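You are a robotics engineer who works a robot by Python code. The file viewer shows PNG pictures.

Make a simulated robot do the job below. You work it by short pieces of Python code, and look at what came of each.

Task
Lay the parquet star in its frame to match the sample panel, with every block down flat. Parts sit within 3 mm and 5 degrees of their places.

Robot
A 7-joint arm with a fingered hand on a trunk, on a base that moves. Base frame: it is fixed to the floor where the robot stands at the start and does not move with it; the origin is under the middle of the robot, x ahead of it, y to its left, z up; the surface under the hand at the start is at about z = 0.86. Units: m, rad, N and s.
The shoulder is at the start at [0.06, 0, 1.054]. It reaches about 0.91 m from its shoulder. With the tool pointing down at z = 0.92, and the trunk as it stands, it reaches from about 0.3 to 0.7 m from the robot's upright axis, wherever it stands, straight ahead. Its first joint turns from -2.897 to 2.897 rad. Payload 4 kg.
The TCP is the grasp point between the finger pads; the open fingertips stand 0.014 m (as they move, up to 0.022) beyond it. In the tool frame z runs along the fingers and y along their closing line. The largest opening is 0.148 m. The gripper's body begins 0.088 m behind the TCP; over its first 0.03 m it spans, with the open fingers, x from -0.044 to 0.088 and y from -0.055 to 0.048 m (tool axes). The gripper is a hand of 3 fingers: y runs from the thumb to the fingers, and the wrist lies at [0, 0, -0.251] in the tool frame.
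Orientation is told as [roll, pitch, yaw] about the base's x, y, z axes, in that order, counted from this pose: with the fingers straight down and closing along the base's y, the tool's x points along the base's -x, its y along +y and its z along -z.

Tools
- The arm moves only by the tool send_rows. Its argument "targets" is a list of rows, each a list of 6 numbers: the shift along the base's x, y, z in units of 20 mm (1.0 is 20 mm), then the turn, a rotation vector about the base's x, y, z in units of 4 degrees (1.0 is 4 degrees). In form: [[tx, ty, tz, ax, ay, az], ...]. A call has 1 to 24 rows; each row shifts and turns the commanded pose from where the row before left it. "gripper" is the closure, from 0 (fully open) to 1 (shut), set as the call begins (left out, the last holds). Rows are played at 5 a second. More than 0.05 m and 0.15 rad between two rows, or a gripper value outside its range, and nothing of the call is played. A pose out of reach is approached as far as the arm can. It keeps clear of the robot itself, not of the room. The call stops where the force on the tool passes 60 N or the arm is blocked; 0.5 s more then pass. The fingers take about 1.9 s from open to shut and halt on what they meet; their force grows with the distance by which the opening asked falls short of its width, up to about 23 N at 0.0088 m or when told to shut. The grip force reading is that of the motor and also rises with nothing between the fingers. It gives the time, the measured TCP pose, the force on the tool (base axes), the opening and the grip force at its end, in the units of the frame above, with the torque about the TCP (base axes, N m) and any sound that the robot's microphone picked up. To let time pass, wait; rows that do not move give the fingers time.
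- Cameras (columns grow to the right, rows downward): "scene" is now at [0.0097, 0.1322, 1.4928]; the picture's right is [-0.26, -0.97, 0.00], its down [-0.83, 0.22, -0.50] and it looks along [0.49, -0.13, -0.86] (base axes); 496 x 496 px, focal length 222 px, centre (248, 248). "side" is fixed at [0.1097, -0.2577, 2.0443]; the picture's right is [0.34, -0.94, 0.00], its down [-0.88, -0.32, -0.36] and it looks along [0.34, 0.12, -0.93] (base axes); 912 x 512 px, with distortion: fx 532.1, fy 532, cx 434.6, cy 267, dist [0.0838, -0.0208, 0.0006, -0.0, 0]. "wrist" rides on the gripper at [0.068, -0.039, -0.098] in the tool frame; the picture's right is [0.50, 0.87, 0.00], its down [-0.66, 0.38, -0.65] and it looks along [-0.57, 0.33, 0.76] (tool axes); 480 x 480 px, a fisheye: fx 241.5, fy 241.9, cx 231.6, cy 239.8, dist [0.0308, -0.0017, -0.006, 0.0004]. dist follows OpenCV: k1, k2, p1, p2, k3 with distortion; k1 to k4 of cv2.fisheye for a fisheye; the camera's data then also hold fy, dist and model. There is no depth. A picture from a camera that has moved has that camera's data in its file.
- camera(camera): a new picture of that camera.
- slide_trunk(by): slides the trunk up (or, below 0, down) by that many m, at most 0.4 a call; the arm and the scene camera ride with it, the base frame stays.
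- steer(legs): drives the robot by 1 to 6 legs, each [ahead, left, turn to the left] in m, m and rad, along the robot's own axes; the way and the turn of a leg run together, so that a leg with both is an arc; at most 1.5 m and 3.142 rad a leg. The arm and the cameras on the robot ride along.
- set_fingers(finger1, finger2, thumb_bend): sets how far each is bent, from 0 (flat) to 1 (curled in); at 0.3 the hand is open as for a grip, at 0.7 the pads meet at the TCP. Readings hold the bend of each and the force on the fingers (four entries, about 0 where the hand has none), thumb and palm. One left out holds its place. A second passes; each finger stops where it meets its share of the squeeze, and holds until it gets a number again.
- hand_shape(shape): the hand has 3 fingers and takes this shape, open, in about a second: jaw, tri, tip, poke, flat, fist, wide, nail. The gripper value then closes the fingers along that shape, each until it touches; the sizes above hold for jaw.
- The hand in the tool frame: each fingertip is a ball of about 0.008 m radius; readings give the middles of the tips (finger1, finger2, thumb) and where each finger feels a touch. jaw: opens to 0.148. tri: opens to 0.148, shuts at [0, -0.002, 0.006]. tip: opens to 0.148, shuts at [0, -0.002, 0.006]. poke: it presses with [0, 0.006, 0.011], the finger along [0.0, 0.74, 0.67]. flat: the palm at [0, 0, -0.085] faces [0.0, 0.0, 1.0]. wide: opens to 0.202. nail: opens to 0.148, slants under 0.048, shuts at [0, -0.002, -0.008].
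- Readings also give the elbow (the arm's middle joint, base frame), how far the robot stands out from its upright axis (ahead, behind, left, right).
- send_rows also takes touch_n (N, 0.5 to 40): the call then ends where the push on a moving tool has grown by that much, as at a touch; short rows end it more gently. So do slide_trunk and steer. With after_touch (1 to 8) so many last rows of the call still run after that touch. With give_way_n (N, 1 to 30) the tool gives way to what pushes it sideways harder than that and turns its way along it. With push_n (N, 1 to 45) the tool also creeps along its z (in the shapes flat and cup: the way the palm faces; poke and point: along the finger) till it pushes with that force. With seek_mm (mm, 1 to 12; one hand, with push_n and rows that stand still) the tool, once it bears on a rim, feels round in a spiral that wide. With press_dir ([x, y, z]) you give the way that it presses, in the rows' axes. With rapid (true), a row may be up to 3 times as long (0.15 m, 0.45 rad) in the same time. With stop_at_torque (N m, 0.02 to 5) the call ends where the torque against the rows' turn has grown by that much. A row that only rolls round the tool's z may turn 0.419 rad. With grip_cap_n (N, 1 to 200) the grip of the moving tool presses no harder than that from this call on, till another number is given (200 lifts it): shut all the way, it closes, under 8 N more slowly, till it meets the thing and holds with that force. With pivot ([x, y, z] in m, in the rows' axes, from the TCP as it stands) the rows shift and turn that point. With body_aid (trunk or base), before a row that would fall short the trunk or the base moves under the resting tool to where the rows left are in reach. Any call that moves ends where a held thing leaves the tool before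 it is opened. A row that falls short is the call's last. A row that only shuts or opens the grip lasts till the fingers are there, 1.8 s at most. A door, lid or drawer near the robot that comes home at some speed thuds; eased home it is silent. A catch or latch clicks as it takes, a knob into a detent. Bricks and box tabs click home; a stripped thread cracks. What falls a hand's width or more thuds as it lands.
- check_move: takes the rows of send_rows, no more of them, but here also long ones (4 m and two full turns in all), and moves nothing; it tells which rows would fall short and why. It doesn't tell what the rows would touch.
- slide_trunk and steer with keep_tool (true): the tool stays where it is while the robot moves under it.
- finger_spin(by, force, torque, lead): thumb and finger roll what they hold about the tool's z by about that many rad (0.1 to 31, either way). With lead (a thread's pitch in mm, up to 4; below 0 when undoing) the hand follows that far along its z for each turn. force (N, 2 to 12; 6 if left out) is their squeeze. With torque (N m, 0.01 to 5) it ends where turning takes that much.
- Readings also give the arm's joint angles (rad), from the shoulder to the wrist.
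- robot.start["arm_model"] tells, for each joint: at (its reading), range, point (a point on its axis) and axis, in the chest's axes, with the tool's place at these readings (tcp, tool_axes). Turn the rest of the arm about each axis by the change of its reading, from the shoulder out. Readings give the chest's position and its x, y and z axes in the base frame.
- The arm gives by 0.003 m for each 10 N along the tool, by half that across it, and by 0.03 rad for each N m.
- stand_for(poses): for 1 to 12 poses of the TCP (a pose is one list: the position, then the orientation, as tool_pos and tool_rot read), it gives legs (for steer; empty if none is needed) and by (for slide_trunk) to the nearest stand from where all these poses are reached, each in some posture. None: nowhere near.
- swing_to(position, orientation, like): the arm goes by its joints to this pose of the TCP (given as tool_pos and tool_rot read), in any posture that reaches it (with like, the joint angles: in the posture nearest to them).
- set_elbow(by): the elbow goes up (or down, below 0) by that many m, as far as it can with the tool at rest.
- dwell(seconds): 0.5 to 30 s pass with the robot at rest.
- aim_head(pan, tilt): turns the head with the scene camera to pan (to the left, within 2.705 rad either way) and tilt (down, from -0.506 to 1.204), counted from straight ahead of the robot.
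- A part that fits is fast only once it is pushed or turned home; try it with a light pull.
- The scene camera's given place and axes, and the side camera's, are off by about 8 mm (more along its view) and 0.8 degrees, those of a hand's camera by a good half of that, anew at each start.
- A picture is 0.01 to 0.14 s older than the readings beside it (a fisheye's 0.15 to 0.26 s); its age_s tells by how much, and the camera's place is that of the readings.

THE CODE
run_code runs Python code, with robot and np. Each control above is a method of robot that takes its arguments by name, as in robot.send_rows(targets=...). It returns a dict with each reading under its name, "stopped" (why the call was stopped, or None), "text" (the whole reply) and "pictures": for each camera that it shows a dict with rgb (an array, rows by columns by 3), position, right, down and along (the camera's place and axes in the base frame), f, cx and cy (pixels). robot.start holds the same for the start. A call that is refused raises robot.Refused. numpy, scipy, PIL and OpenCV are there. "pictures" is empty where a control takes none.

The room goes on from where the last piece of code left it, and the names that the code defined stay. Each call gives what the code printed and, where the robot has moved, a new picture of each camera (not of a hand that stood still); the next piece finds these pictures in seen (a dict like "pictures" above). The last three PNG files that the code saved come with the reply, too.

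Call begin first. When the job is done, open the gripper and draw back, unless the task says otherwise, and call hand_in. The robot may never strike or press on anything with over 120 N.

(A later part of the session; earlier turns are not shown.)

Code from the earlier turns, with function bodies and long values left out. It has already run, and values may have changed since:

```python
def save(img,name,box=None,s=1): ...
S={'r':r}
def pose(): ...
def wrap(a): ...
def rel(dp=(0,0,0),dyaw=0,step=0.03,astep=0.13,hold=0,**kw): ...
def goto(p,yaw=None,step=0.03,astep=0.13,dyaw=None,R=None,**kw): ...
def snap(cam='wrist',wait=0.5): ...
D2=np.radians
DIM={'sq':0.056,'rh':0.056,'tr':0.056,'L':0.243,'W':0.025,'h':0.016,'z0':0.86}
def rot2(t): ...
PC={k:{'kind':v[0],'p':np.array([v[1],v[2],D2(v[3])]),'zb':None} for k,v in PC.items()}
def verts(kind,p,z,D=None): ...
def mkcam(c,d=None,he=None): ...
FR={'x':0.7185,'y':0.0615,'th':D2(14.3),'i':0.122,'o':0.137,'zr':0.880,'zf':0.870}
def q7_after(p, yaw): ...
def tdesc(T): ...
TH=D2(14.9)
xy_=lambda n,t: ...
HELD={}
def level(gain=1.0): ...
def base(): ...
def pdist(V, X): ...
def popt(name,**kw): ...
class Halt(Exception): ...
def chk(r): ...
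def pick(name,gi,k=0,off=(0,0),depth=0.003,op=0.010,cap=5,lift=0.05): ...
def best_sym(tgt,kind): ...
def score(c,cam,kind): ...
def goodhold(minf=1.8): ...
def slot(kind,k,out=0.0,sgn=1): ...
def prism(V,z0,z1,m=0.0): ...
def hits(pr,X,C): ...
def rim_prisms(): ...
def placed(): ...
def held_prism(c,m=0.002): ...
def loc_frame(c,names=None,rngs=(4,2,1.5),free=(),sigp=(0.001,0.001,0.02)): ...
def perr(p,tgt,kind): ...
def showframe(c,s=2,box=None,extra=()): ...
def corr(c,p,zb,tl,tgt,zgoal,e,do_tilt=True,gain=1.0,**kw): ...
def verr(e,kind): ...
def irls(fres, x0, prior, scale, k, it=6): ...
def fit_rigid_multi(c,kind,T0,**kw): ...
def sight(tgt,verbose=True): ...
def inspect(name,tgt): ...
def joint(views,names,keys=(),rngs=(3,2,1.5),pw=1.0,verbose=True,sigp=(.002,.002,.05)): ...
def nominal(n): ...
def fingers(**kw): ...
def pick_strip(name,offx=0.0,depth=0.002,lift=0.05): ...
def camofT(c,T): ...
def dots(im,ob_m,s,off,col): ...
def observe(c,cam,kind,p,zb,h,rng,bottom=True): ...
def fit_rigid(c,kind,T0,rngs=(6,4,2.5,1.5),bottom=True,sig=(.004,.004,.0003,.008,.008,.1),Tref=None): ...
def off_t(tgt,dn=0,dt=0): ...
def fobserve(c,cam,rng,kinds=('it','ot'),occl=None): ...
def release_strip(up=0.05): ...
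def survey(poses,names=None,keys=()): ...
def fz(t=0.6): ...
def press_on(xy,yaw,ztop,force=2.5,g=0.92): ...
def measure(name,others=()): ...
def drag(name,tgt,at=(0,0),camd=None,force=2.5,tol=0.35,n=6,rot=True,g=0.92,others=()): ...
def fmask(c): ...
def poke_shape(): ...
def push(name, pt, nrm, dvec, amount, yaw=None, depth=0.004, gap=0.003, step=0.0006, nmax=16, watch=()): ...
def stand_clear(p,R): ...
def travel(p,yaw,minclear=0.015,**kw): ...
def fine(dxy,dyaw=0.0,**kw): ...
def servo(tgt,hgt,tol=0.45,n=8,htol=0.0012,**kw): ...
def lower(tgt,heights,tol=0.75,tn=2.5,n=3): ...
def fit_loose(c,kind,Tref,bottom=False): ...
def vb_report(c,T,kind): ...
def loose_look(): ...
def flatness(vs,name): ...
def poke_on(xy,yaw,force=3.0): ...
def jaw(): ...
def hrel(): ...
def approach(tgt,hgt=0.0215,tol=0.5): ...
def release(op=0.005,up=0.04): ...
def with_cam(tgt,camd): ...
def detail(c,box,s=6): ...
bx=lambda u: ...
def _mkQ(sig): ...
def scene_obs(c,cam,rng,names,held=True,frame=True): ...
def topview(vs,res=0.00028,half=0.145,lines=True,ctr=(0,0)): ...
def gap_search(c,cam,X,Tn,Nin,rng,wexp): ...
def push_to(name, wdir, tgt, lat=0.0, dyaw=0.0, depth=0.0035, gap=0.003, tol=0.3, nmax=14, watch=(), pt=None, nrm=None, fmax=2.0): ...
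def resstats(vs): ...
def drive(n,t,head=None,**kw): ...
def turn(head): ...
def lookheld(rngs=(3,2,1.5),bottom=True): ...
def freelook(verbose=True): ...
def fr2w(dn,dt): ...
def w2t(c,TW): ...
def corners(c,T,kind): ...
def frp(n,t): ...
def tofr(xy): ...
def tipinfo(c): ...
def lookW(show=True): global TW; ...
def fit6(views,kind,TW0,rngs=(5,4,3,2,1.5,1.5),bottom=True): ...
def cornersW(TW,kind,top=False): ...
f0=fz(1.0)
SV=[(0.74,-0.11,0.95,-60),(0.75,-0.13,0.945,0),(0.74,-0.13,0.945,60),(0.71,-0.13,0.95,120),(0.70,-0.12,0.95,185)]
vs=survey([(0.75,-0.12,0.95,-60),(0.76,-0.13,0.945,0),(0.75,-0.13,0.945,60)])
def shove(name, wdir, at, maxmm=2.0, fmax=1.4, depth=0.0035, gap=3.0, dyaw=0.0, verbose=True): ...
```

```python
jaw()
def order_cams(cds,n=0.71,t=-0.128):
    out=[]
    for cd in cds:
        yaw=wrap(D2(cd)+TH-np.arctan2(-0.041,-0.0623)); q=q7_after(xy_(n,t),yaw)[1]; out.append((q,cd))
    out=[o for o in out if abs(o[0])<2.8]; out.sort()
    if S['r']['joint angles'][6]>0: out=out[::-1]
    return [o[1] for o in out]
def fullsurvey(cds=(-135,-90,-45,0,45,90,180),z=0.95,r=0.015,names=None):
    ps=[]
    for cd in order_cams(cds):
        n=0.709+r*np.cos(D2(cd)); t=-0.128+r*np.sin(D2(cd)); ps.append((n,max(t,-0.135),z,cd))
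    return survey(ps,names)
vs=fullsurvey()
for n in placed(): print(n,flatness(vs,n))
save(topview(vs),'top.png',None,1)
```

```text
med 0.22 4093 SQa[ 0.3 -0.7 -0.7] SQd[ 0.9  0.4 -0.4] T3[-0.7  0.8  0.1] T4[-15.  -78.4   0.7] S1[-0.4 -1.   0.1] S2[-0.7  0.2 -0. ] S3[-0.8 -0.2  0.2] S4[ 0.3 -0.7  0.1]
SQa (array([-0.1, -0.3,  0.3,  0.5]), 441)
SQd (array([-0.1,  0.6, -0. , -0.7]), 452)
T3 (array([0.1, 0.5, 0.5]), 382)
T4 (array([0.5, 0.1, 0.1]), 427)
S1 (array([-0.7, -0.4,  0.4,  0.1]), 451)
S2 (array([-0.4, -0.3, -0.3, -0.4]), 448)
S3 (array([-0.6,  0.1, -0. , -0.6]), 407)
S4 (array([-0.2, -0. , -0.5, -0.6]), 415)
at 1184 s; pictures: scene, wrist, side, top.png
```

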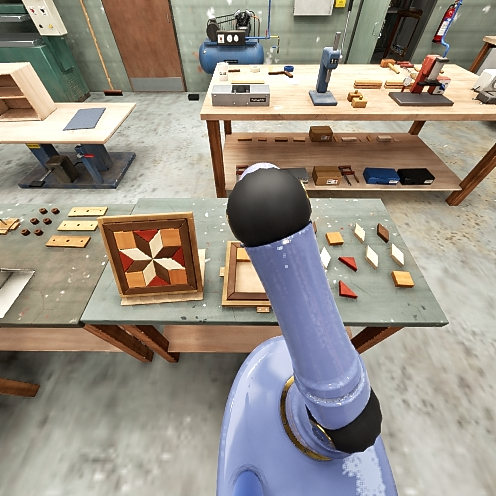

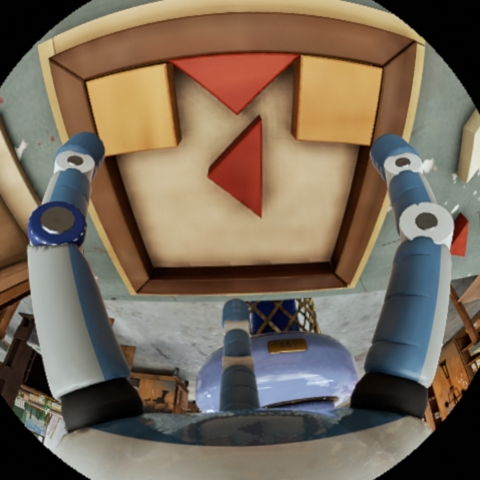

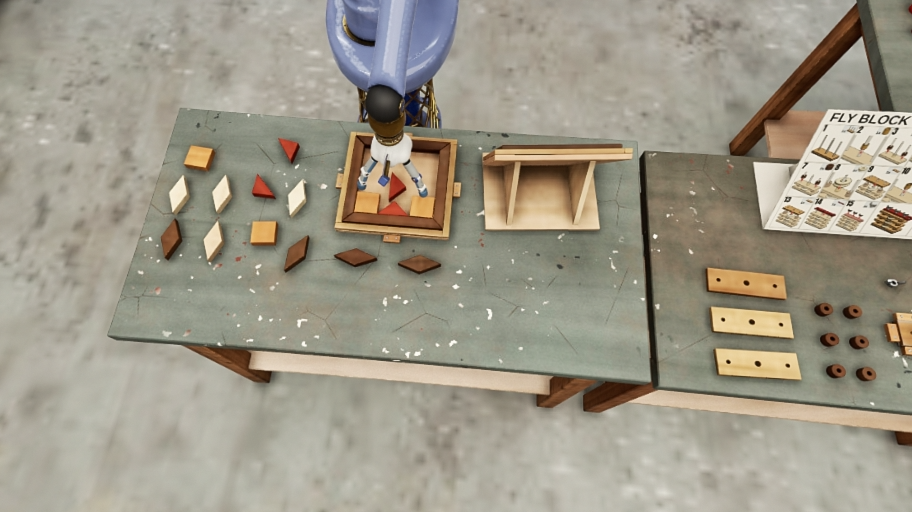

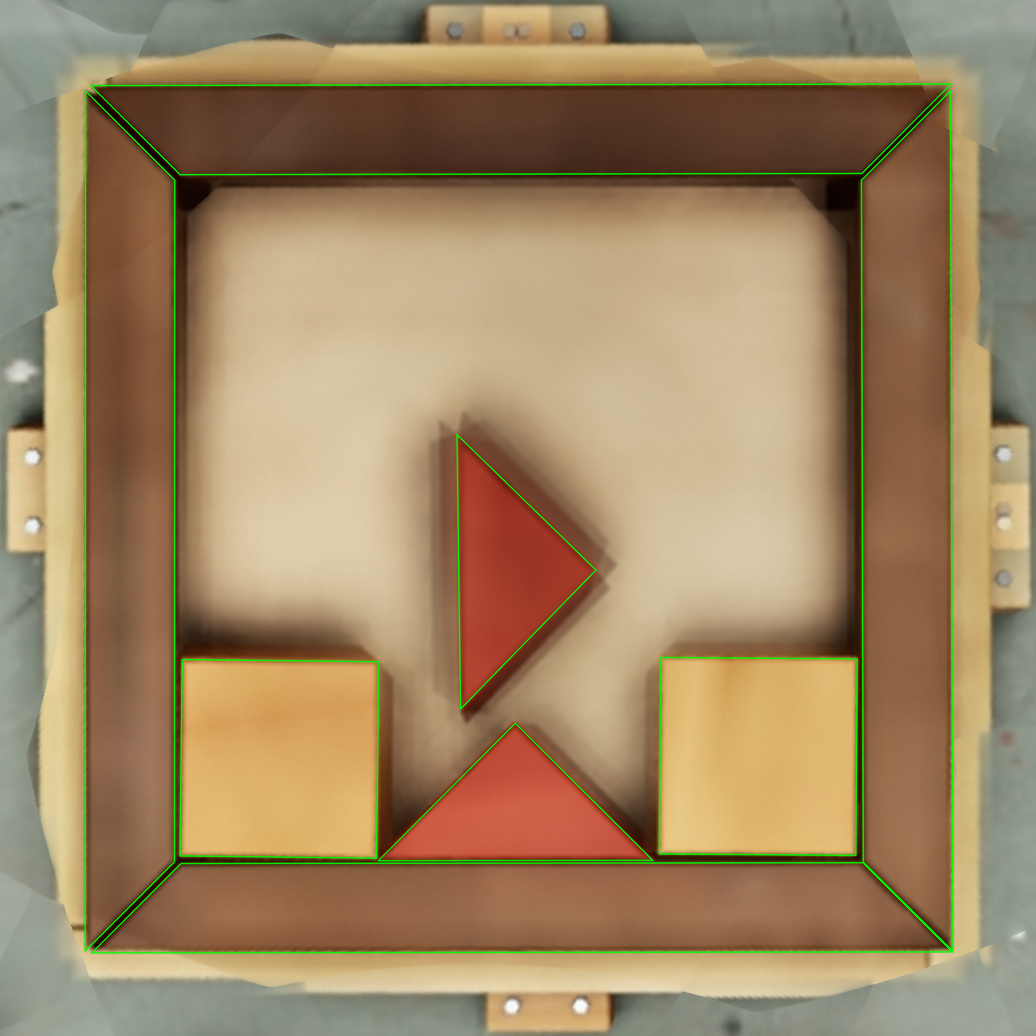

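```python
popt('T4')
for n in ('SQb','SQc','T1','T2'): popt(n)
```

```text
T4 {'gi': 0.0, 'k': 0.0, 'yaw': -164.0, 'cam': 34.0, 'clear': 10.5, 'q7': -1.76}
T4 {'gi': 0.0, 'k': 1.0, 'yaw': -44.0, 'cam': 154.0, 'clear': 10.5, 'q7': 2.43}
T4 {'gi': 0.0, 'k': 2.0, 'yaw': 76.0, 'cam': -86.0, 'clear': 10.5, 'q7': 0.34}
SQb {'gi': 0.0, 'k': 0.0, 'yaw': -70.0, 'cam': 128.0, 'clear': 7.0, 'q7': 2.32}
SQb {'gi': 0.0, 'k': 1.0, 'yaw': 50.0, 'cam': -112.0, 'clear': 7.0, 'q7': 0.22}
SQb {'gi': 0.0, 'k': 2.0, 'yaw': 170.0, 'cam': 8.0, 'clear': 7.0, 'q7': -1.87}
SQb {'gi': 1.0, 'k': 0.0, 'yaw': 20.0, 'cam': -142.0, 'clear': 28.7, 'q7': 0.74}
SQb {'gi': 1.0, 'k': 1.0, 'yaw': 140.0, 'cam': -22.0, 'clear': 28.7, 'q7': -1.35}
SQb {'gi': 1.0, 'k': 2.0, 'yaw': -100.0, 'cam': 98.0, 'clear': 28.7, 'q7': 2.84}
SQb {'gi': 2.0, 'k': 0.0, 'yaw': 110.0, 'cam': -52.0, 'clear': 6.8, 'q7': -0.82}
SQb {'gi': 2.0, 'k': 1.0, 'yaw': -130.0, 'cam': 68.0, 'clear': 6.8, 'q7': -2.91}
SQb {'gi': 2.0, 'k': 2.0, 'yaw': -10.0, 'cam': -172.0, 'clear': 6.8, 'q7': 1.27}
SQb {'gi': 3.0, 'k': 0.0, 'yaw': -160.0, 'cam': 38.0, 'clear': 12.1, 'q7': -2.39}
SQb {'gi': 3.0, 'k': 1.0, 'yaw': -40.0, 'cam': 158.0, 'clear': 12.1, 'q7': 1.8}
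SQb {'gi': 3.0, 'k': 2.0, 'yaw': 80.0, 'cam': -82.0, 'clear': 12.1, 'q7': -0.29}
SQc {'gi': 0.0, 'k': 0.0, 'yaw': -80.0, 'cam': 118.0, 'clear': 0.6, 'q7': 2.01}
SQc {'gi': 0.0, 'k': 1.0, 'yaw': 40.0, 'cam': -122.0, 'clear': 0.6, 'q7': -0.09}
SQc {'gi': 0.0, 'k': 2.0, 'yaw': 160.0, 'cam': -2.0, 'clear': 0.6, 'q7': -2.18}
SQc {'gi': 1.0, 'k': 0.0, 'yaw': 10.0, 'cam': -152.0, 'clear': 11.3, 'q7': 0.43}
SQc {'gi': 1.0, 'k': 1.0, 'yaw': 130.0, 'cam': -32.0, 'clear': 11.3, 'q7': -1.66}
SQc {'gi': 1.0, 'k': 2.0, 'yaw': -110.0, 'cam': 88.0, 'clear': 11.3, 'q7': 2.53}
SQc {'gi': 2.0, 'k': 0.0, 'yaw': 100.0, 'cam': -62.0, 'clear': 30.6, 'q7': -1.13}
SQc {'gi': 2.0, 'k': 1.0, 'yaw': -140.0, 'cam': 58.0, 'clear': 30.6, 'q7': 3.06}
SQc {'gi': 2.0, 'k': 2.0, 'yaw': -20.0, 'cam': 178.0, 'clear': 30.6, 'q7': 0.97}
SQc {'gi': 3.0, 'k': 0.0, 'yaw': -170.0, 'cam': 28.0, 'clear': 30.8, 'q7': -2.7}
SQc {'gi': 3.0, 'k': 1.0, 'yaw': -50.0, 'cam': 148.0, 'clear': 30.8, 'q7': 1.49}
SQc {'gi': 3.0, 'k': 2.0, 'yaw': 70.0, 'cam': -92.0, 'clear': 30.8, 'q7': -0.6}
T1 {'gi': 0.0, 'k': 0.0, 'yaw': -130.0, 'cam': 68.0, 'clear': 60.0, 'q7': -3.07}
T1 {'gi': 0.0, 'k': 1.0, 'yaw': -10.0, 'cam': -172.0, 'clear': 60.0, 'q7': 1.12}
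T1 {'gi': 0.0, 'k': 2.0, 'yaw': 110.0, 'cam': -52.0, 'clear': 60.0, 'q7': -0.98}
T2 {'gi': 0.0, 'k': 0.0, 'yaw': 57.0, 'cam': -104.0, 'clear': 35.1, 'q7': -0.04}
T2 {'gi': 0.0, 'k': 1.0, 'yaw': 177.0, 'cam': 16.0, 'clear': 35.1, 'q7': -2.13}
T2 {'gi': 0.0, 'k': 2.0, 'yaw': -63.0, 'cam': 136.0, 'clear': 35.1, 'q7': 2.06}
at 1184 s; pictures: none, as the robot has not moved
```

```python
pick('T4',0,0,depth=0.0005,cap=5,lift=0.03); goodhold(); HELD['Tref']=HELD['T']
TA=slot('tr',1,-0.0003); print(approach(TA,tol=0.6), hrel())
save(showframe(S['c'],3),'a.png',None,1)
```

```text
T4 [700.7  70.1] -163.9 moved [ 0.4 -0. ] (96, 0.3)
  at grip: off [0.2 0.3 0.2] -0.5 (98, 0.17)
  held in hand t=[  1.9 -16.2  23.3] rpy=[-0.2 -0.2 -1.1] (64, 0.28, 0.43) ff [2.8 3.5 4. ] r [24.6 22.  22.9]
  err [-2.42  0.11  0.68] h 29.0 tilt [ 0.1 -0.2] (47, 0.38, 0.51) (62, 318, 0.21)
  err [0.43 0.19 0.06] h 21.3 tilt [ 0.2 -0.3] (47, 0.42, 0.5) (54, 302, 0.21)
True 0.012134947513354893
at 1205 s; pictures: scene, wrist, side, a.png
```

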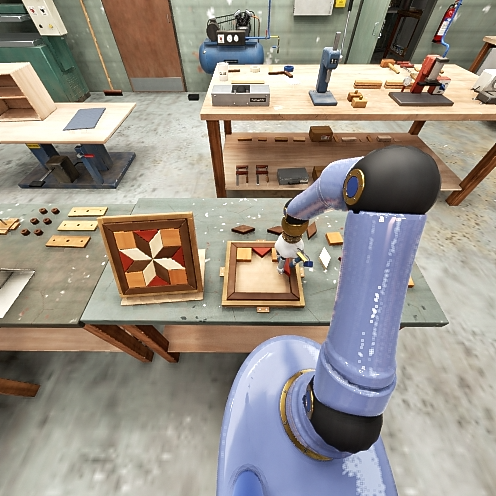

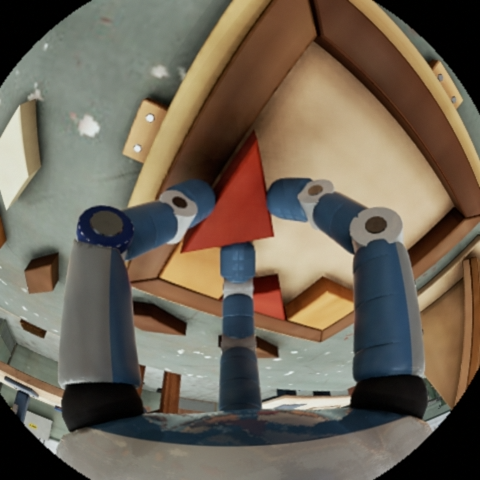

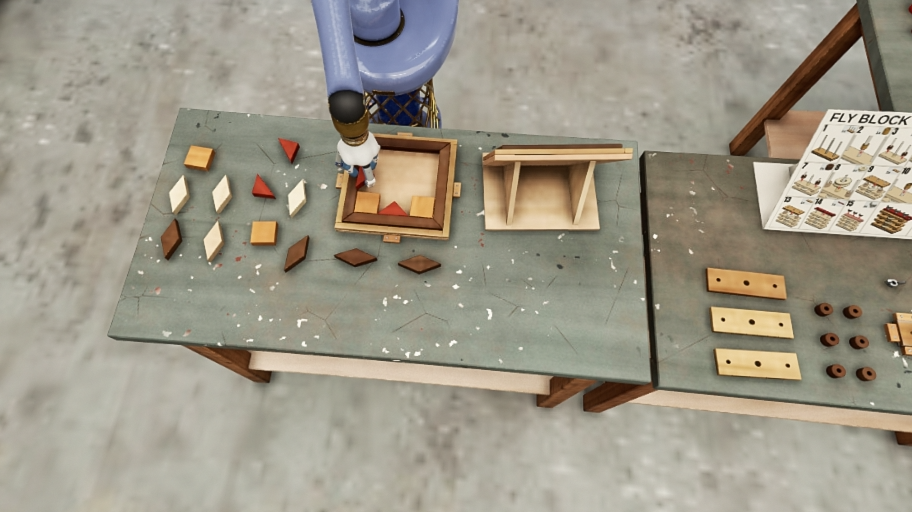

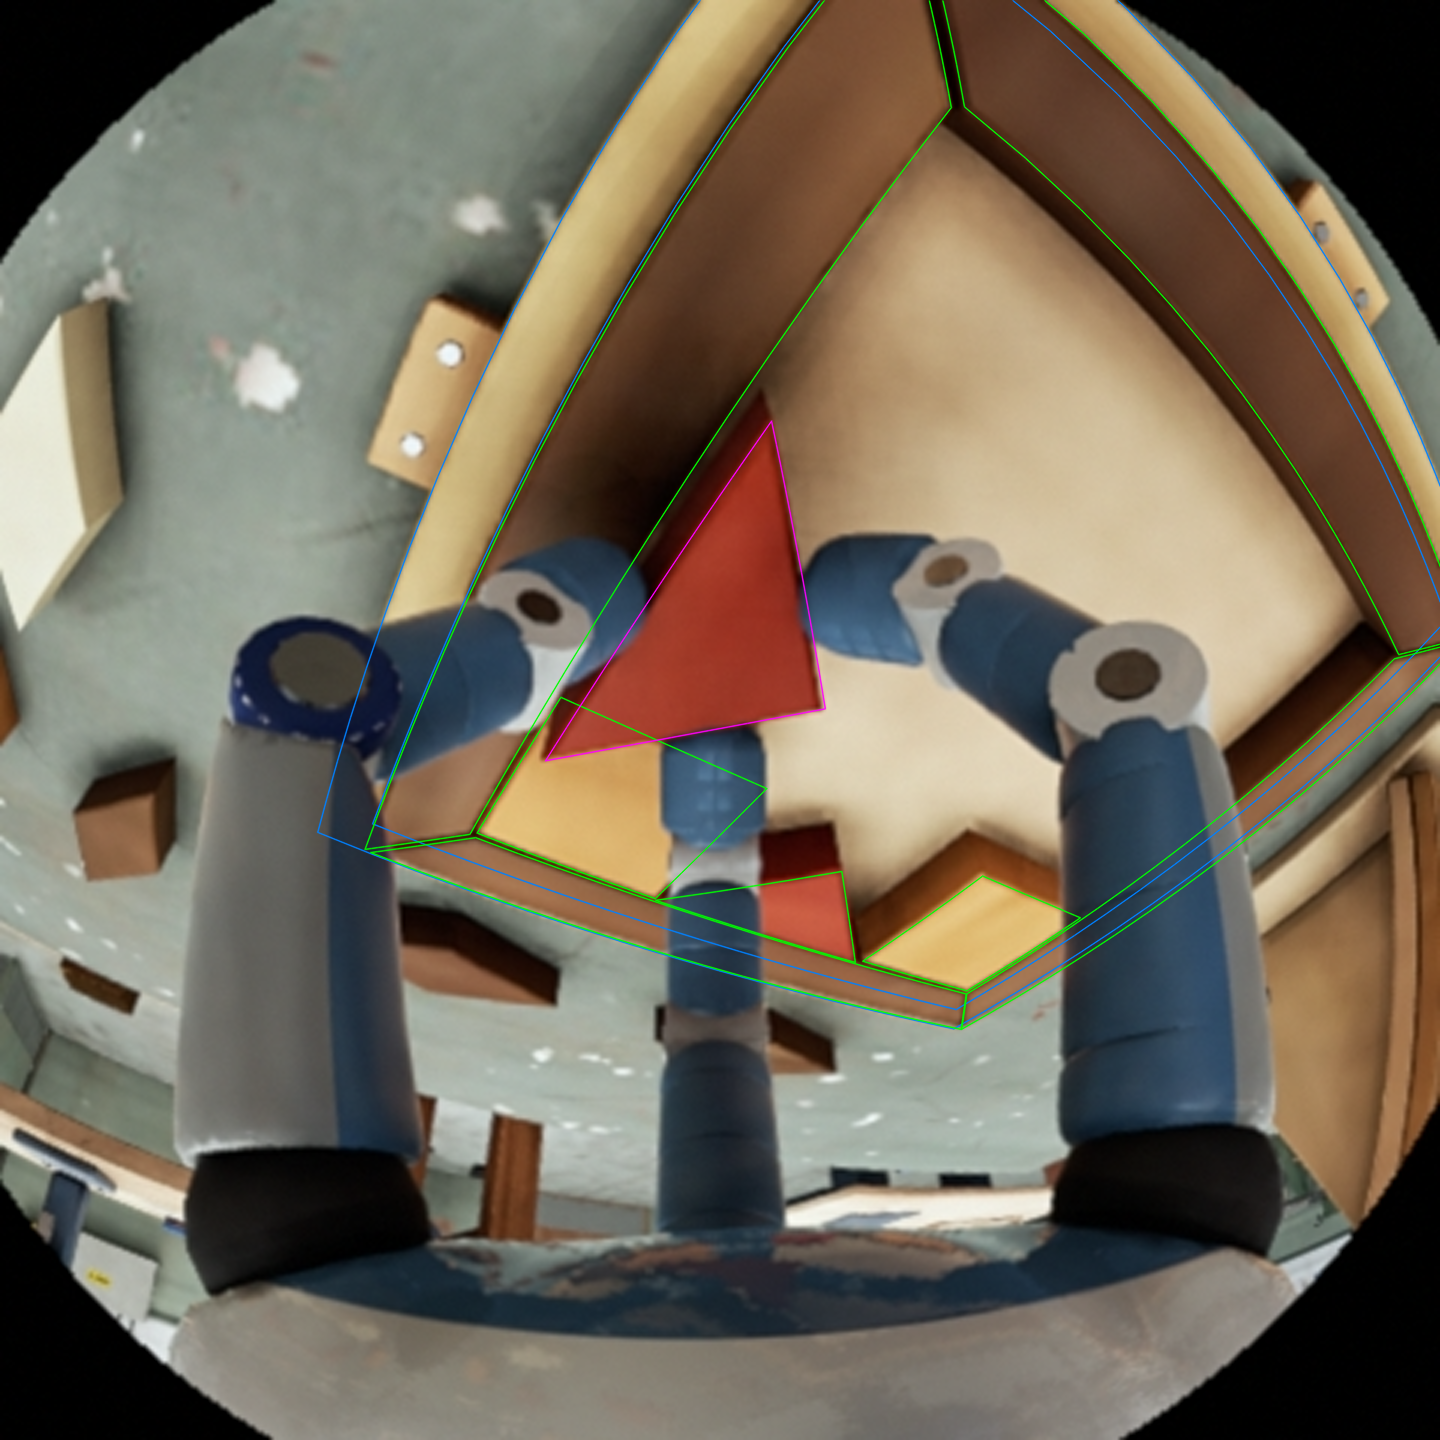

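```python
TB=slot('tr',1,0.0003)
ok=lower(TA,[0.0155],tol=0.8)
if ok: ok=lower(TB,[hrel()],tol=0.55,n=4)
print(ok,S['r']['finger forces'],S['r']['mean force'])
if ok:
    release(); c=inspect('T4',nominal('T4')); save(showframe(c,3),'a.png',None,1)
```

```text
err [ 0.27  0.11 -0.17] h 15.9 tilt [ 0.3 -0.5] (44, 0.27, 0.5) (25, 277, 0.18)
  err [ 0.89 -0.11 -0.17] h 12.0 tilt [ 0.3 -0.5] (45, 0.25, 0.51) (17, 271, 0.19)
  err [-0.21 -0.44  0.44] h 11.6 tilt [ 0.3 -0.4] (46, 0.4, 0.52) (17, 265, 0.21)
  err [-0.23  0.4  -0.09] h 12.1 tilt [ 0.3 -0.4] (43, 0.35, 0.5) (18, 267, 0.18)
True [2.8, 3.4, 0.1, 0.0, 3.7, 0.0] [0.56, -0.7, -0.14]
  T4 lies at [-1.27 -0.29 -0.76] free fit: h -1.5 tilt [-0.8  0.3] (84, 412, 0.18) (62, 0.14)
at 1214 s; pictures: scene, wrist, side, a.png
```

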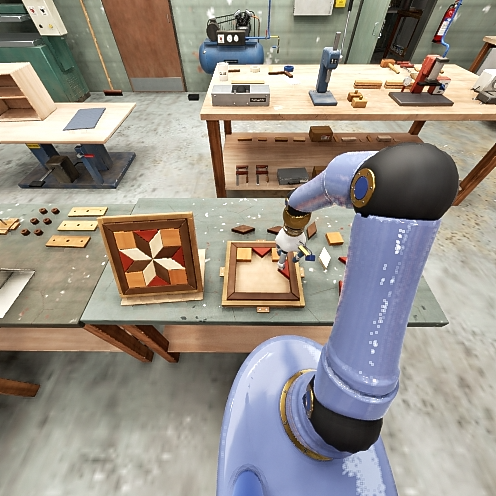

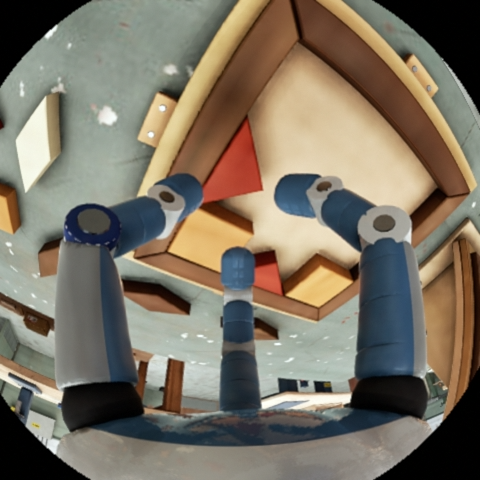

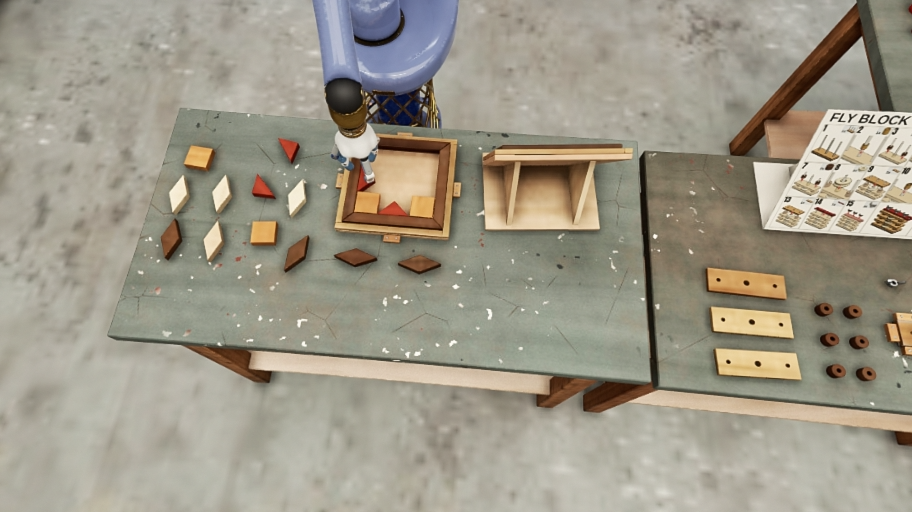

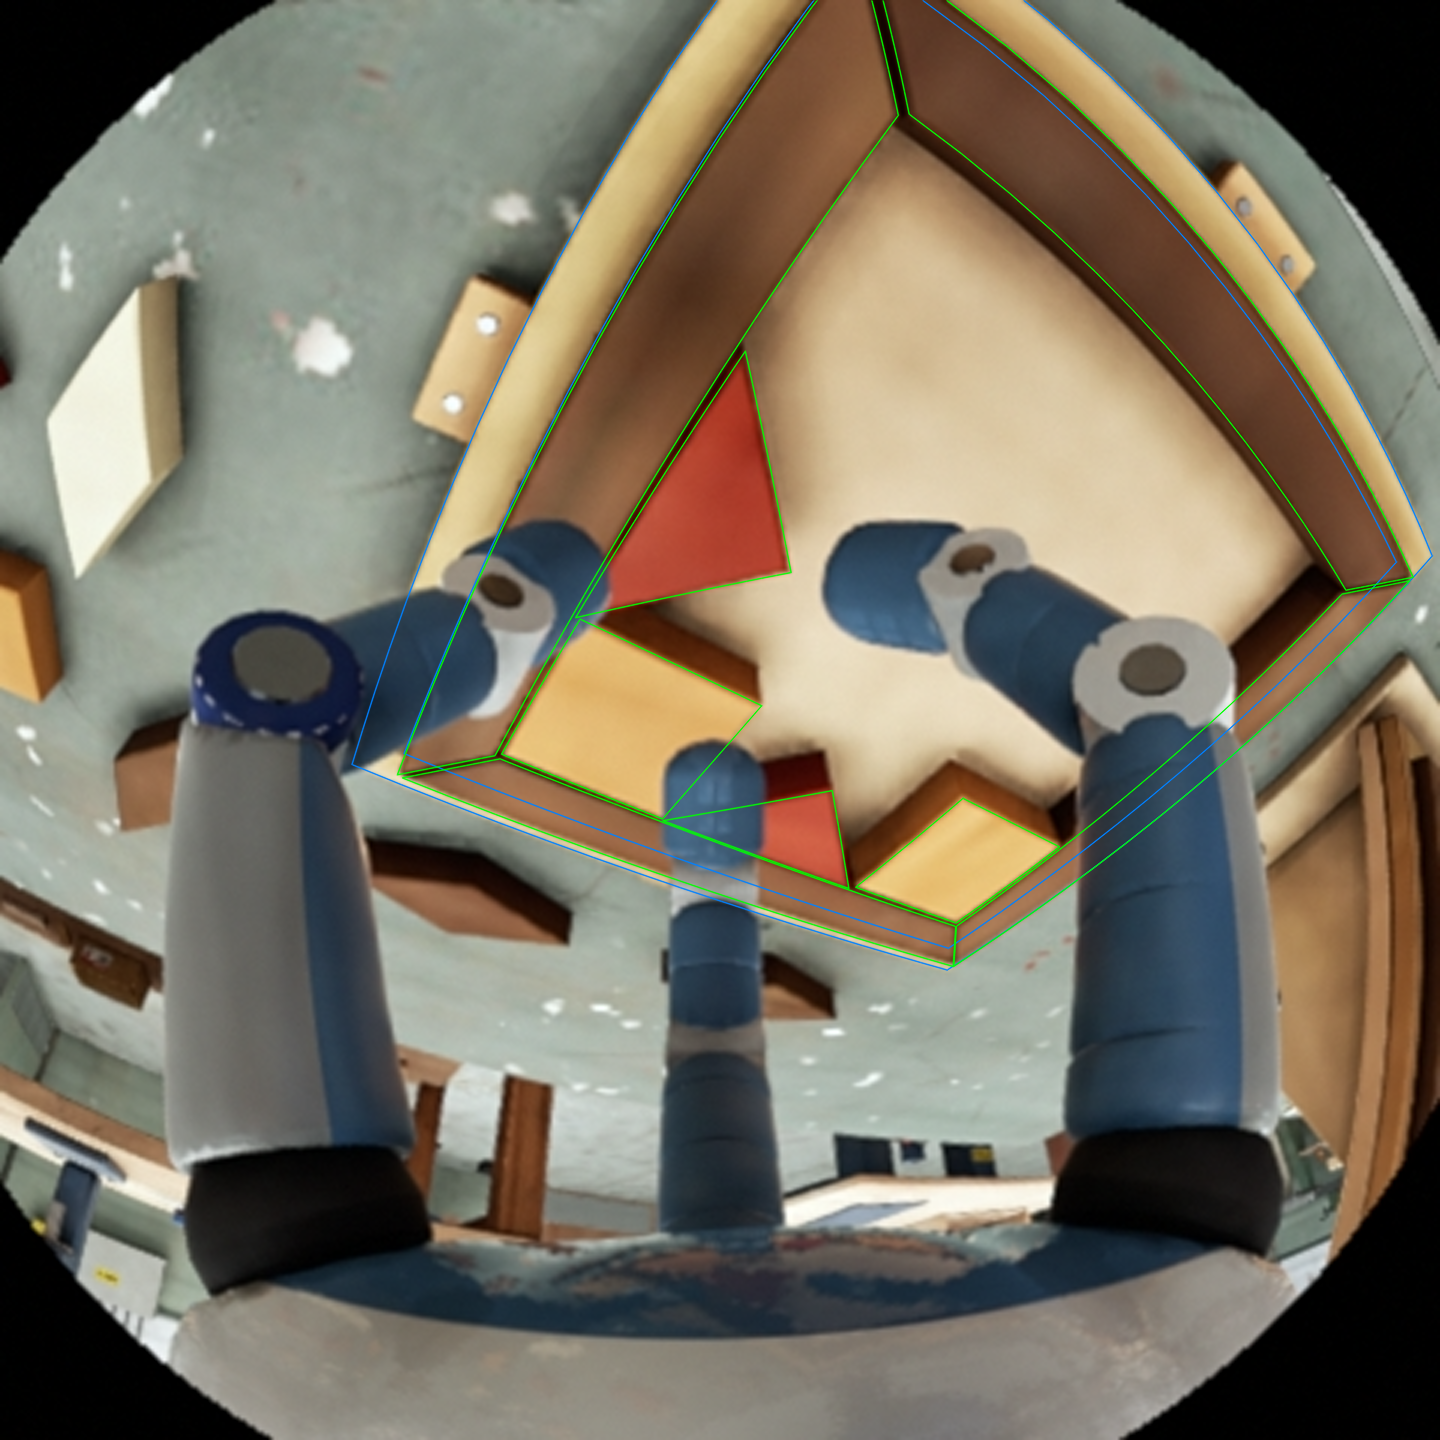

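```python
chk(goto(np.r_[pose()[0][:2],0.955]))
pick('SQb',1,0,depth=0.0005,cap=5,lift=0.05); HELD['Tref']=HELD['T']; PC['SQb']['slot']=('sq',0,1)
TA=with_cam(slot('sq',0,-0.0003),-142); print(approach(TA,tol=0.6), hrel(), tdesc(HELD['T']),S['r']['finger forces'])
save(showframe(S['c'],3),'a.png',None,1)
```

```text
SQb [486.2 311.8] 20.4 moved [-0.8  4.1] (88, 0.11)
  at grip: off [-0.5 -0.4  1. ] -0.1 (88, 0.12)
  (refit, score 0.36 -> 0.65)
  held in hand t=[ 0.8 -0.2 22.5] rpy=[-0.3 -0.1  0.9] (94, 0.11, 0.65) ff [5.4 5.3 0.9] r [39.1 38.  34.4]
  err [-1.75  1.36 -0.36] h 29.5 tilt [-0.6  0.3] (69, 0.14, 0.68) (43, 126, 0.13)
  err [ 0.44  0.31 -0.04] h 22.2 tilt [-0.8 -0.2] (71, 0.11, 0.67) (42, 134, 0.13)
True 0.012838985661587202 in hand t=[ 0.9  0.5 22.7] rpy=[-0.6 -0.1  0.6] [5.2, 5.2, 0.0, 0.1, 0.7, 0.0]
at 1239 s; pictures: scene, wrist, side, a.png
```

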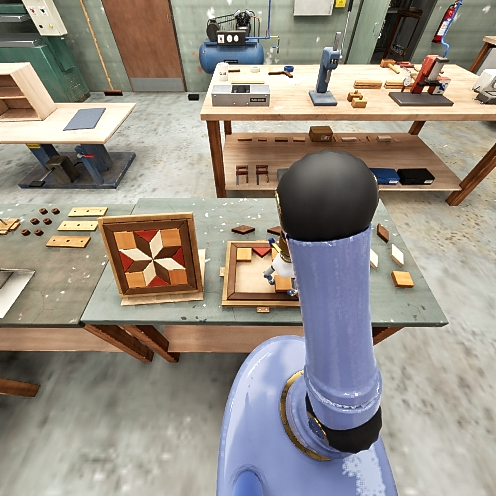

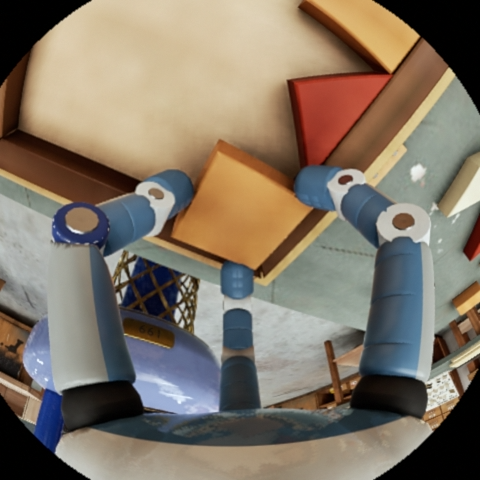

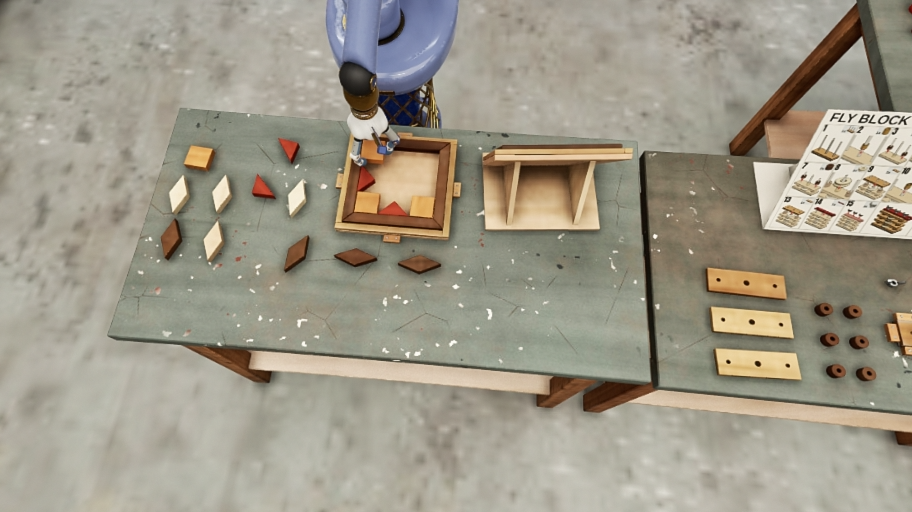

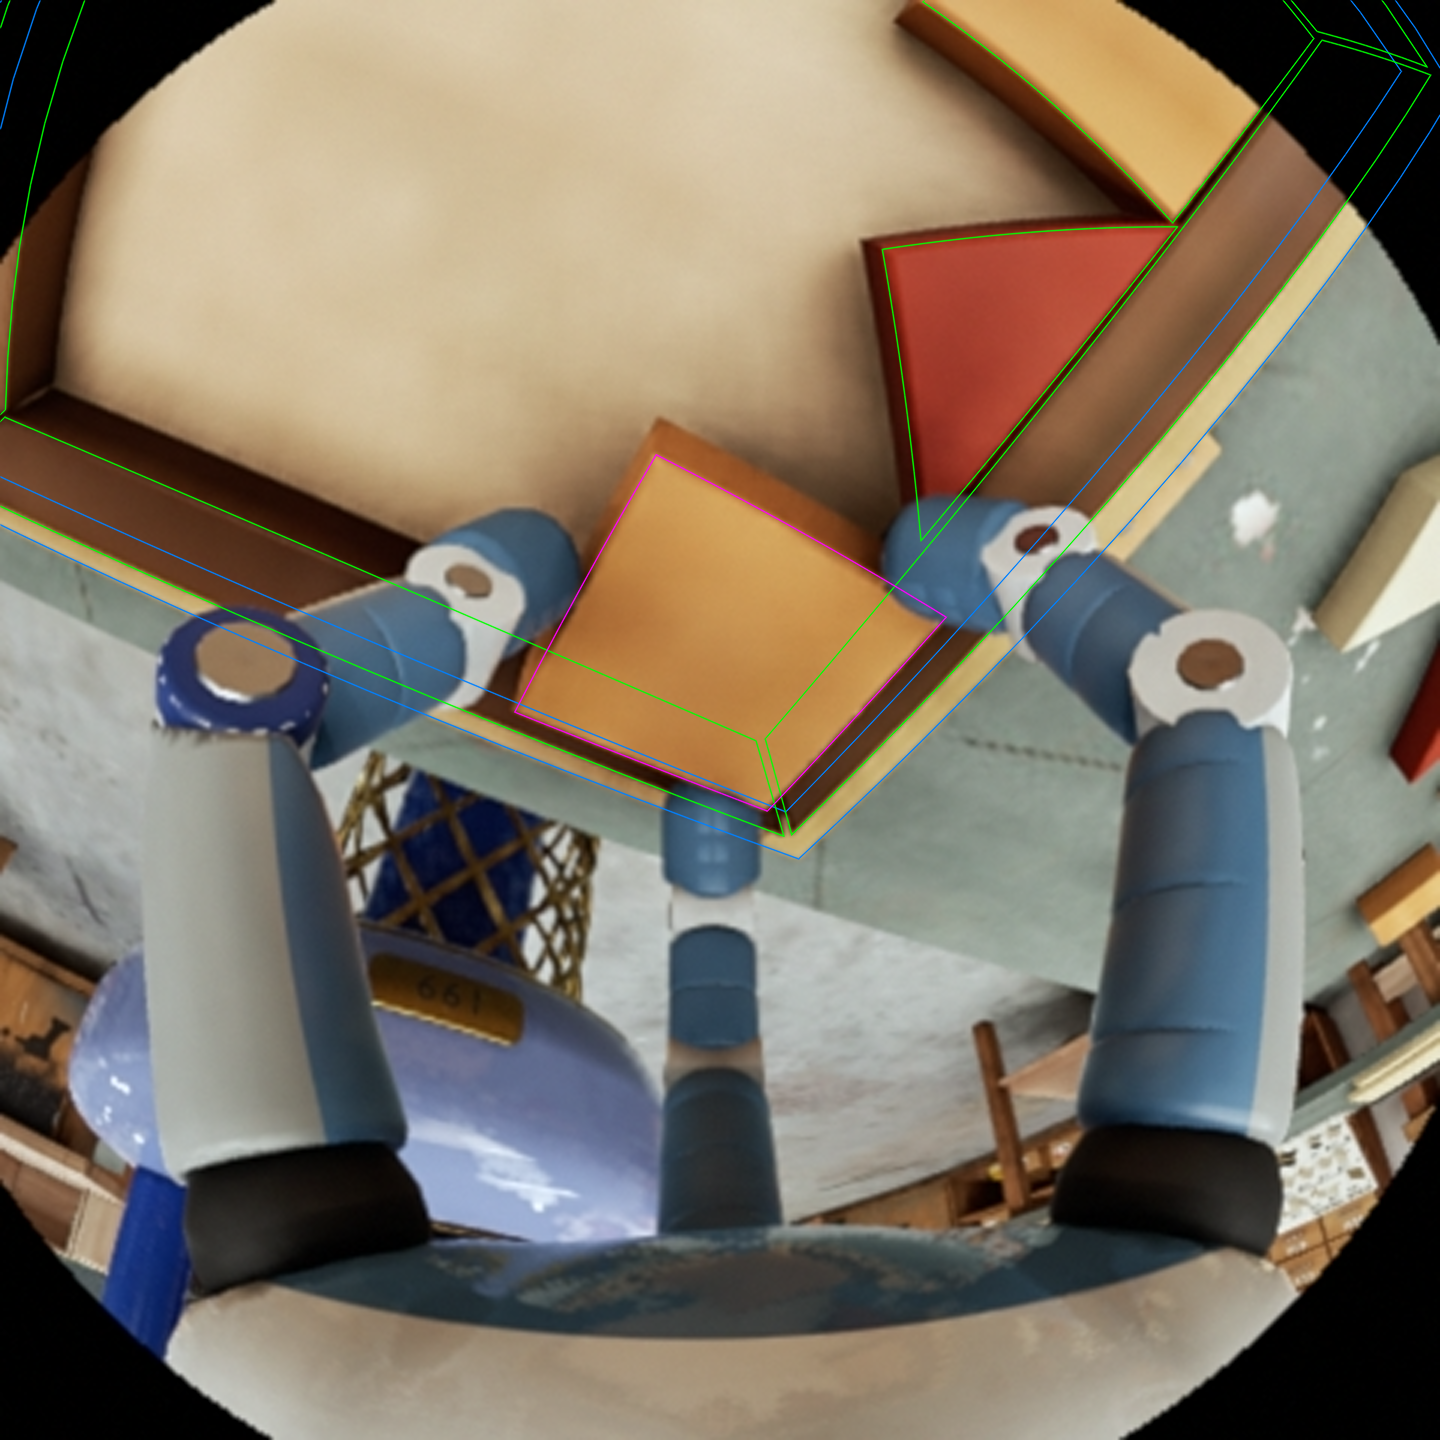

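```python
TB=off_t(TA,dn=0.2,dt=-2.0)
ok=lower(TB,[0.0155],tol=0.8)
if ok: ok=lower(TB,[hrel()],tol=0.7,n=3)
print(ok,S['r']['finger forces'],S['r']['mean force'])
if ok:
    release(); PC['SQb']['p']=TA.copy(); c=inspect('SQb',nominal('SQb')); save(showframe(c,3),'a.png',None,1)
```

```text
err [-0.04  0.68  0.02] h 15.0 tilt [-0.7 -0.1] (70, 0.13, 0.7) (40, 133, 0.15)
  err [-0.18  0.37 -0.09] h 12.9 tilt [-0.6 -0.1] (66, 0.09, 0.69) (39, 133, 0.15)
True [5.2, 5.2, 0.0, 0.1, 0.8, 0.0] [0.17, -0.09, -0.37]
  SQb lies at [-0.15 -0.31 -0.54] free fit: h 0.5 tilt [ 0.1 -0. ] (52, 279, 0.14) (66, 0.06)
at 1247 s; pictures: scene, wrist, side, a.png
```

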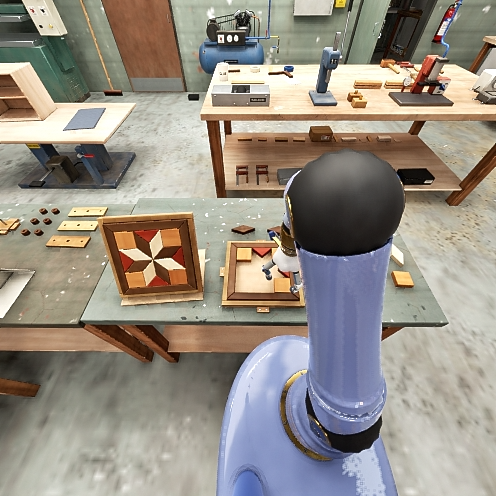

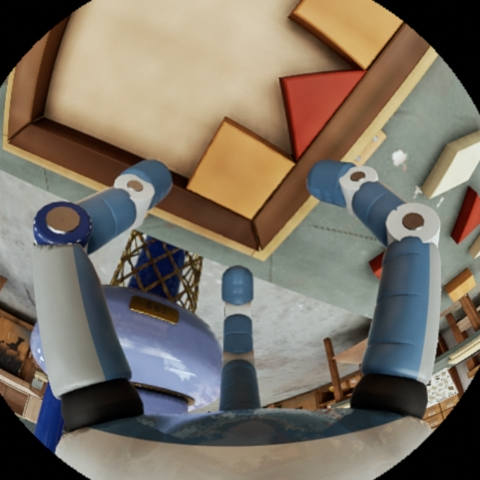

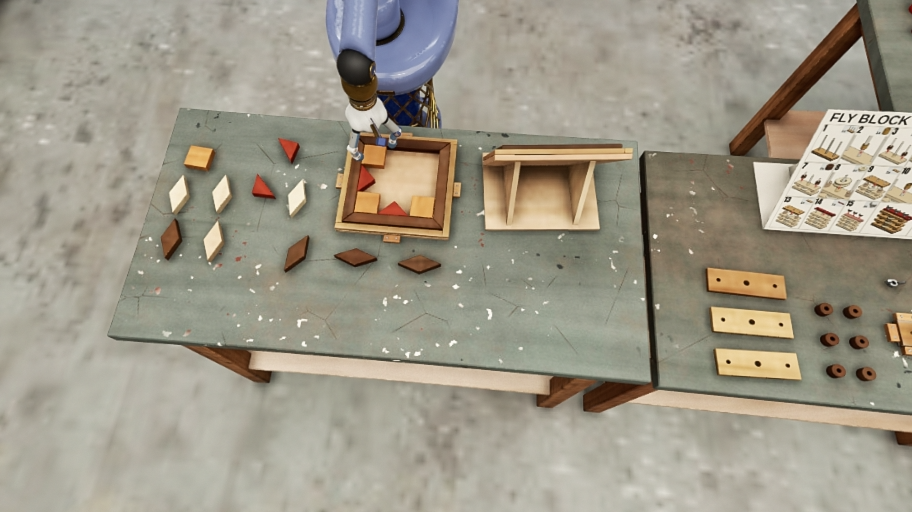

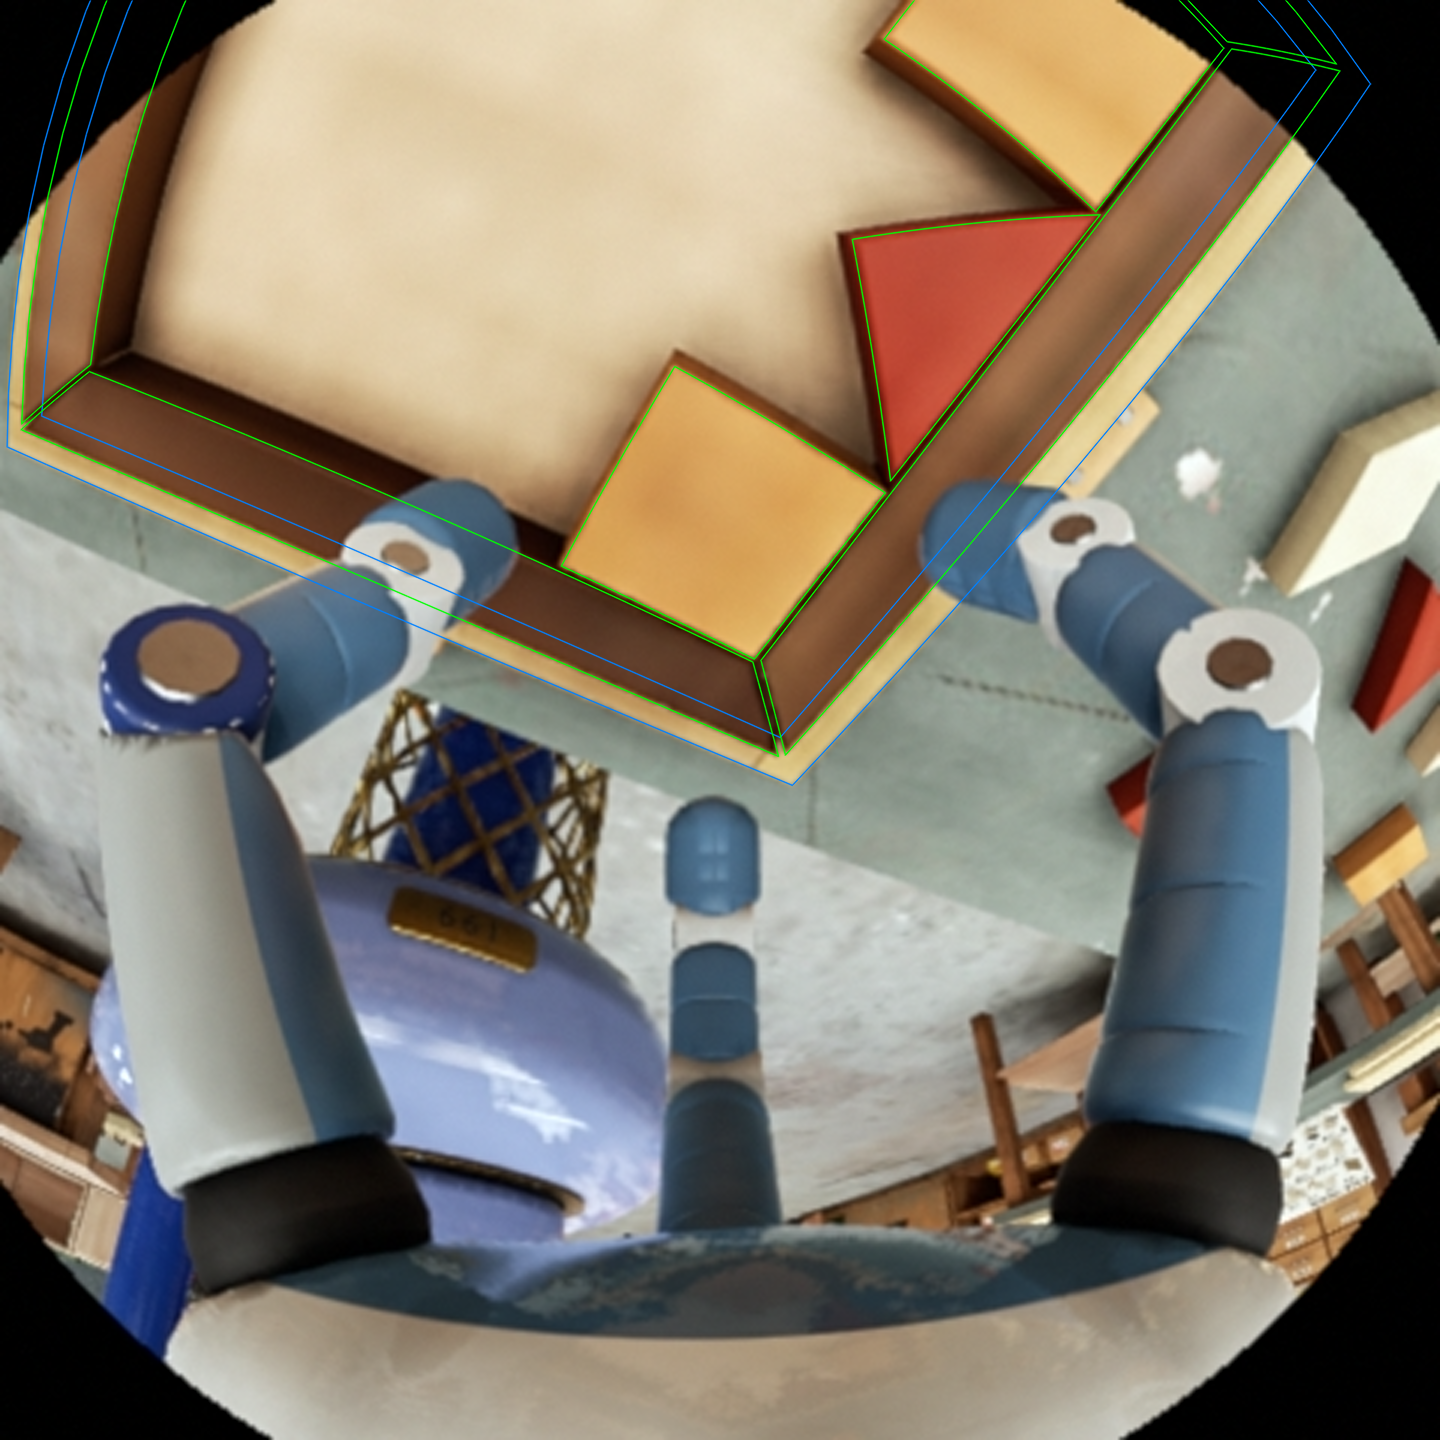

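```python
chk(goto(np.r_[pose()[0][:2],0.96]))
pick('SQc',2,0,depth=0.0005,cap=5,lift=0.05); HELD['Tref']=HELD['T']; PC['SQc']['slot']=('sq',3,1)
TA=off_t(with_cam(slot('sq',3,-0.0003),33),dt=1.5); print(approach(TA,tol=0.7), hrel(), tdesc(HELD['T']),S['r']['finger forces'])
save(showframe(S['c'],3),'a.png',None,1)
```

```text
SQc [620.4 557.5] 10.0 moved [ 7.4 -4.5] (68, 0.12)
Traceback (most recent call last):
  File "code97", line 2, in <module>
    pick('SQc',2,0,depth=0.0005,cap=5,lift=0.05); HELD['Tref']=HELD['T']; PC['SQc']['slot']=('sq',3,1)
    ~~~~^^^^^^^^^^^^^^^^^^^^^^^^^^^^^^^^^^^^^^^^
  File "code25", line 33, in pick
    if q[1]>0.4 or q[0]<35 or np.linalg.norm((pc['p']-p0)[:2])>0.008: raise Halt('doubtful fit')
                                                                      ^^^^^^^^^^^^^^^^^^^^^^^^^^
Halt: doubtful fit
at 1252 s; pictures: scene, wrist, side
```

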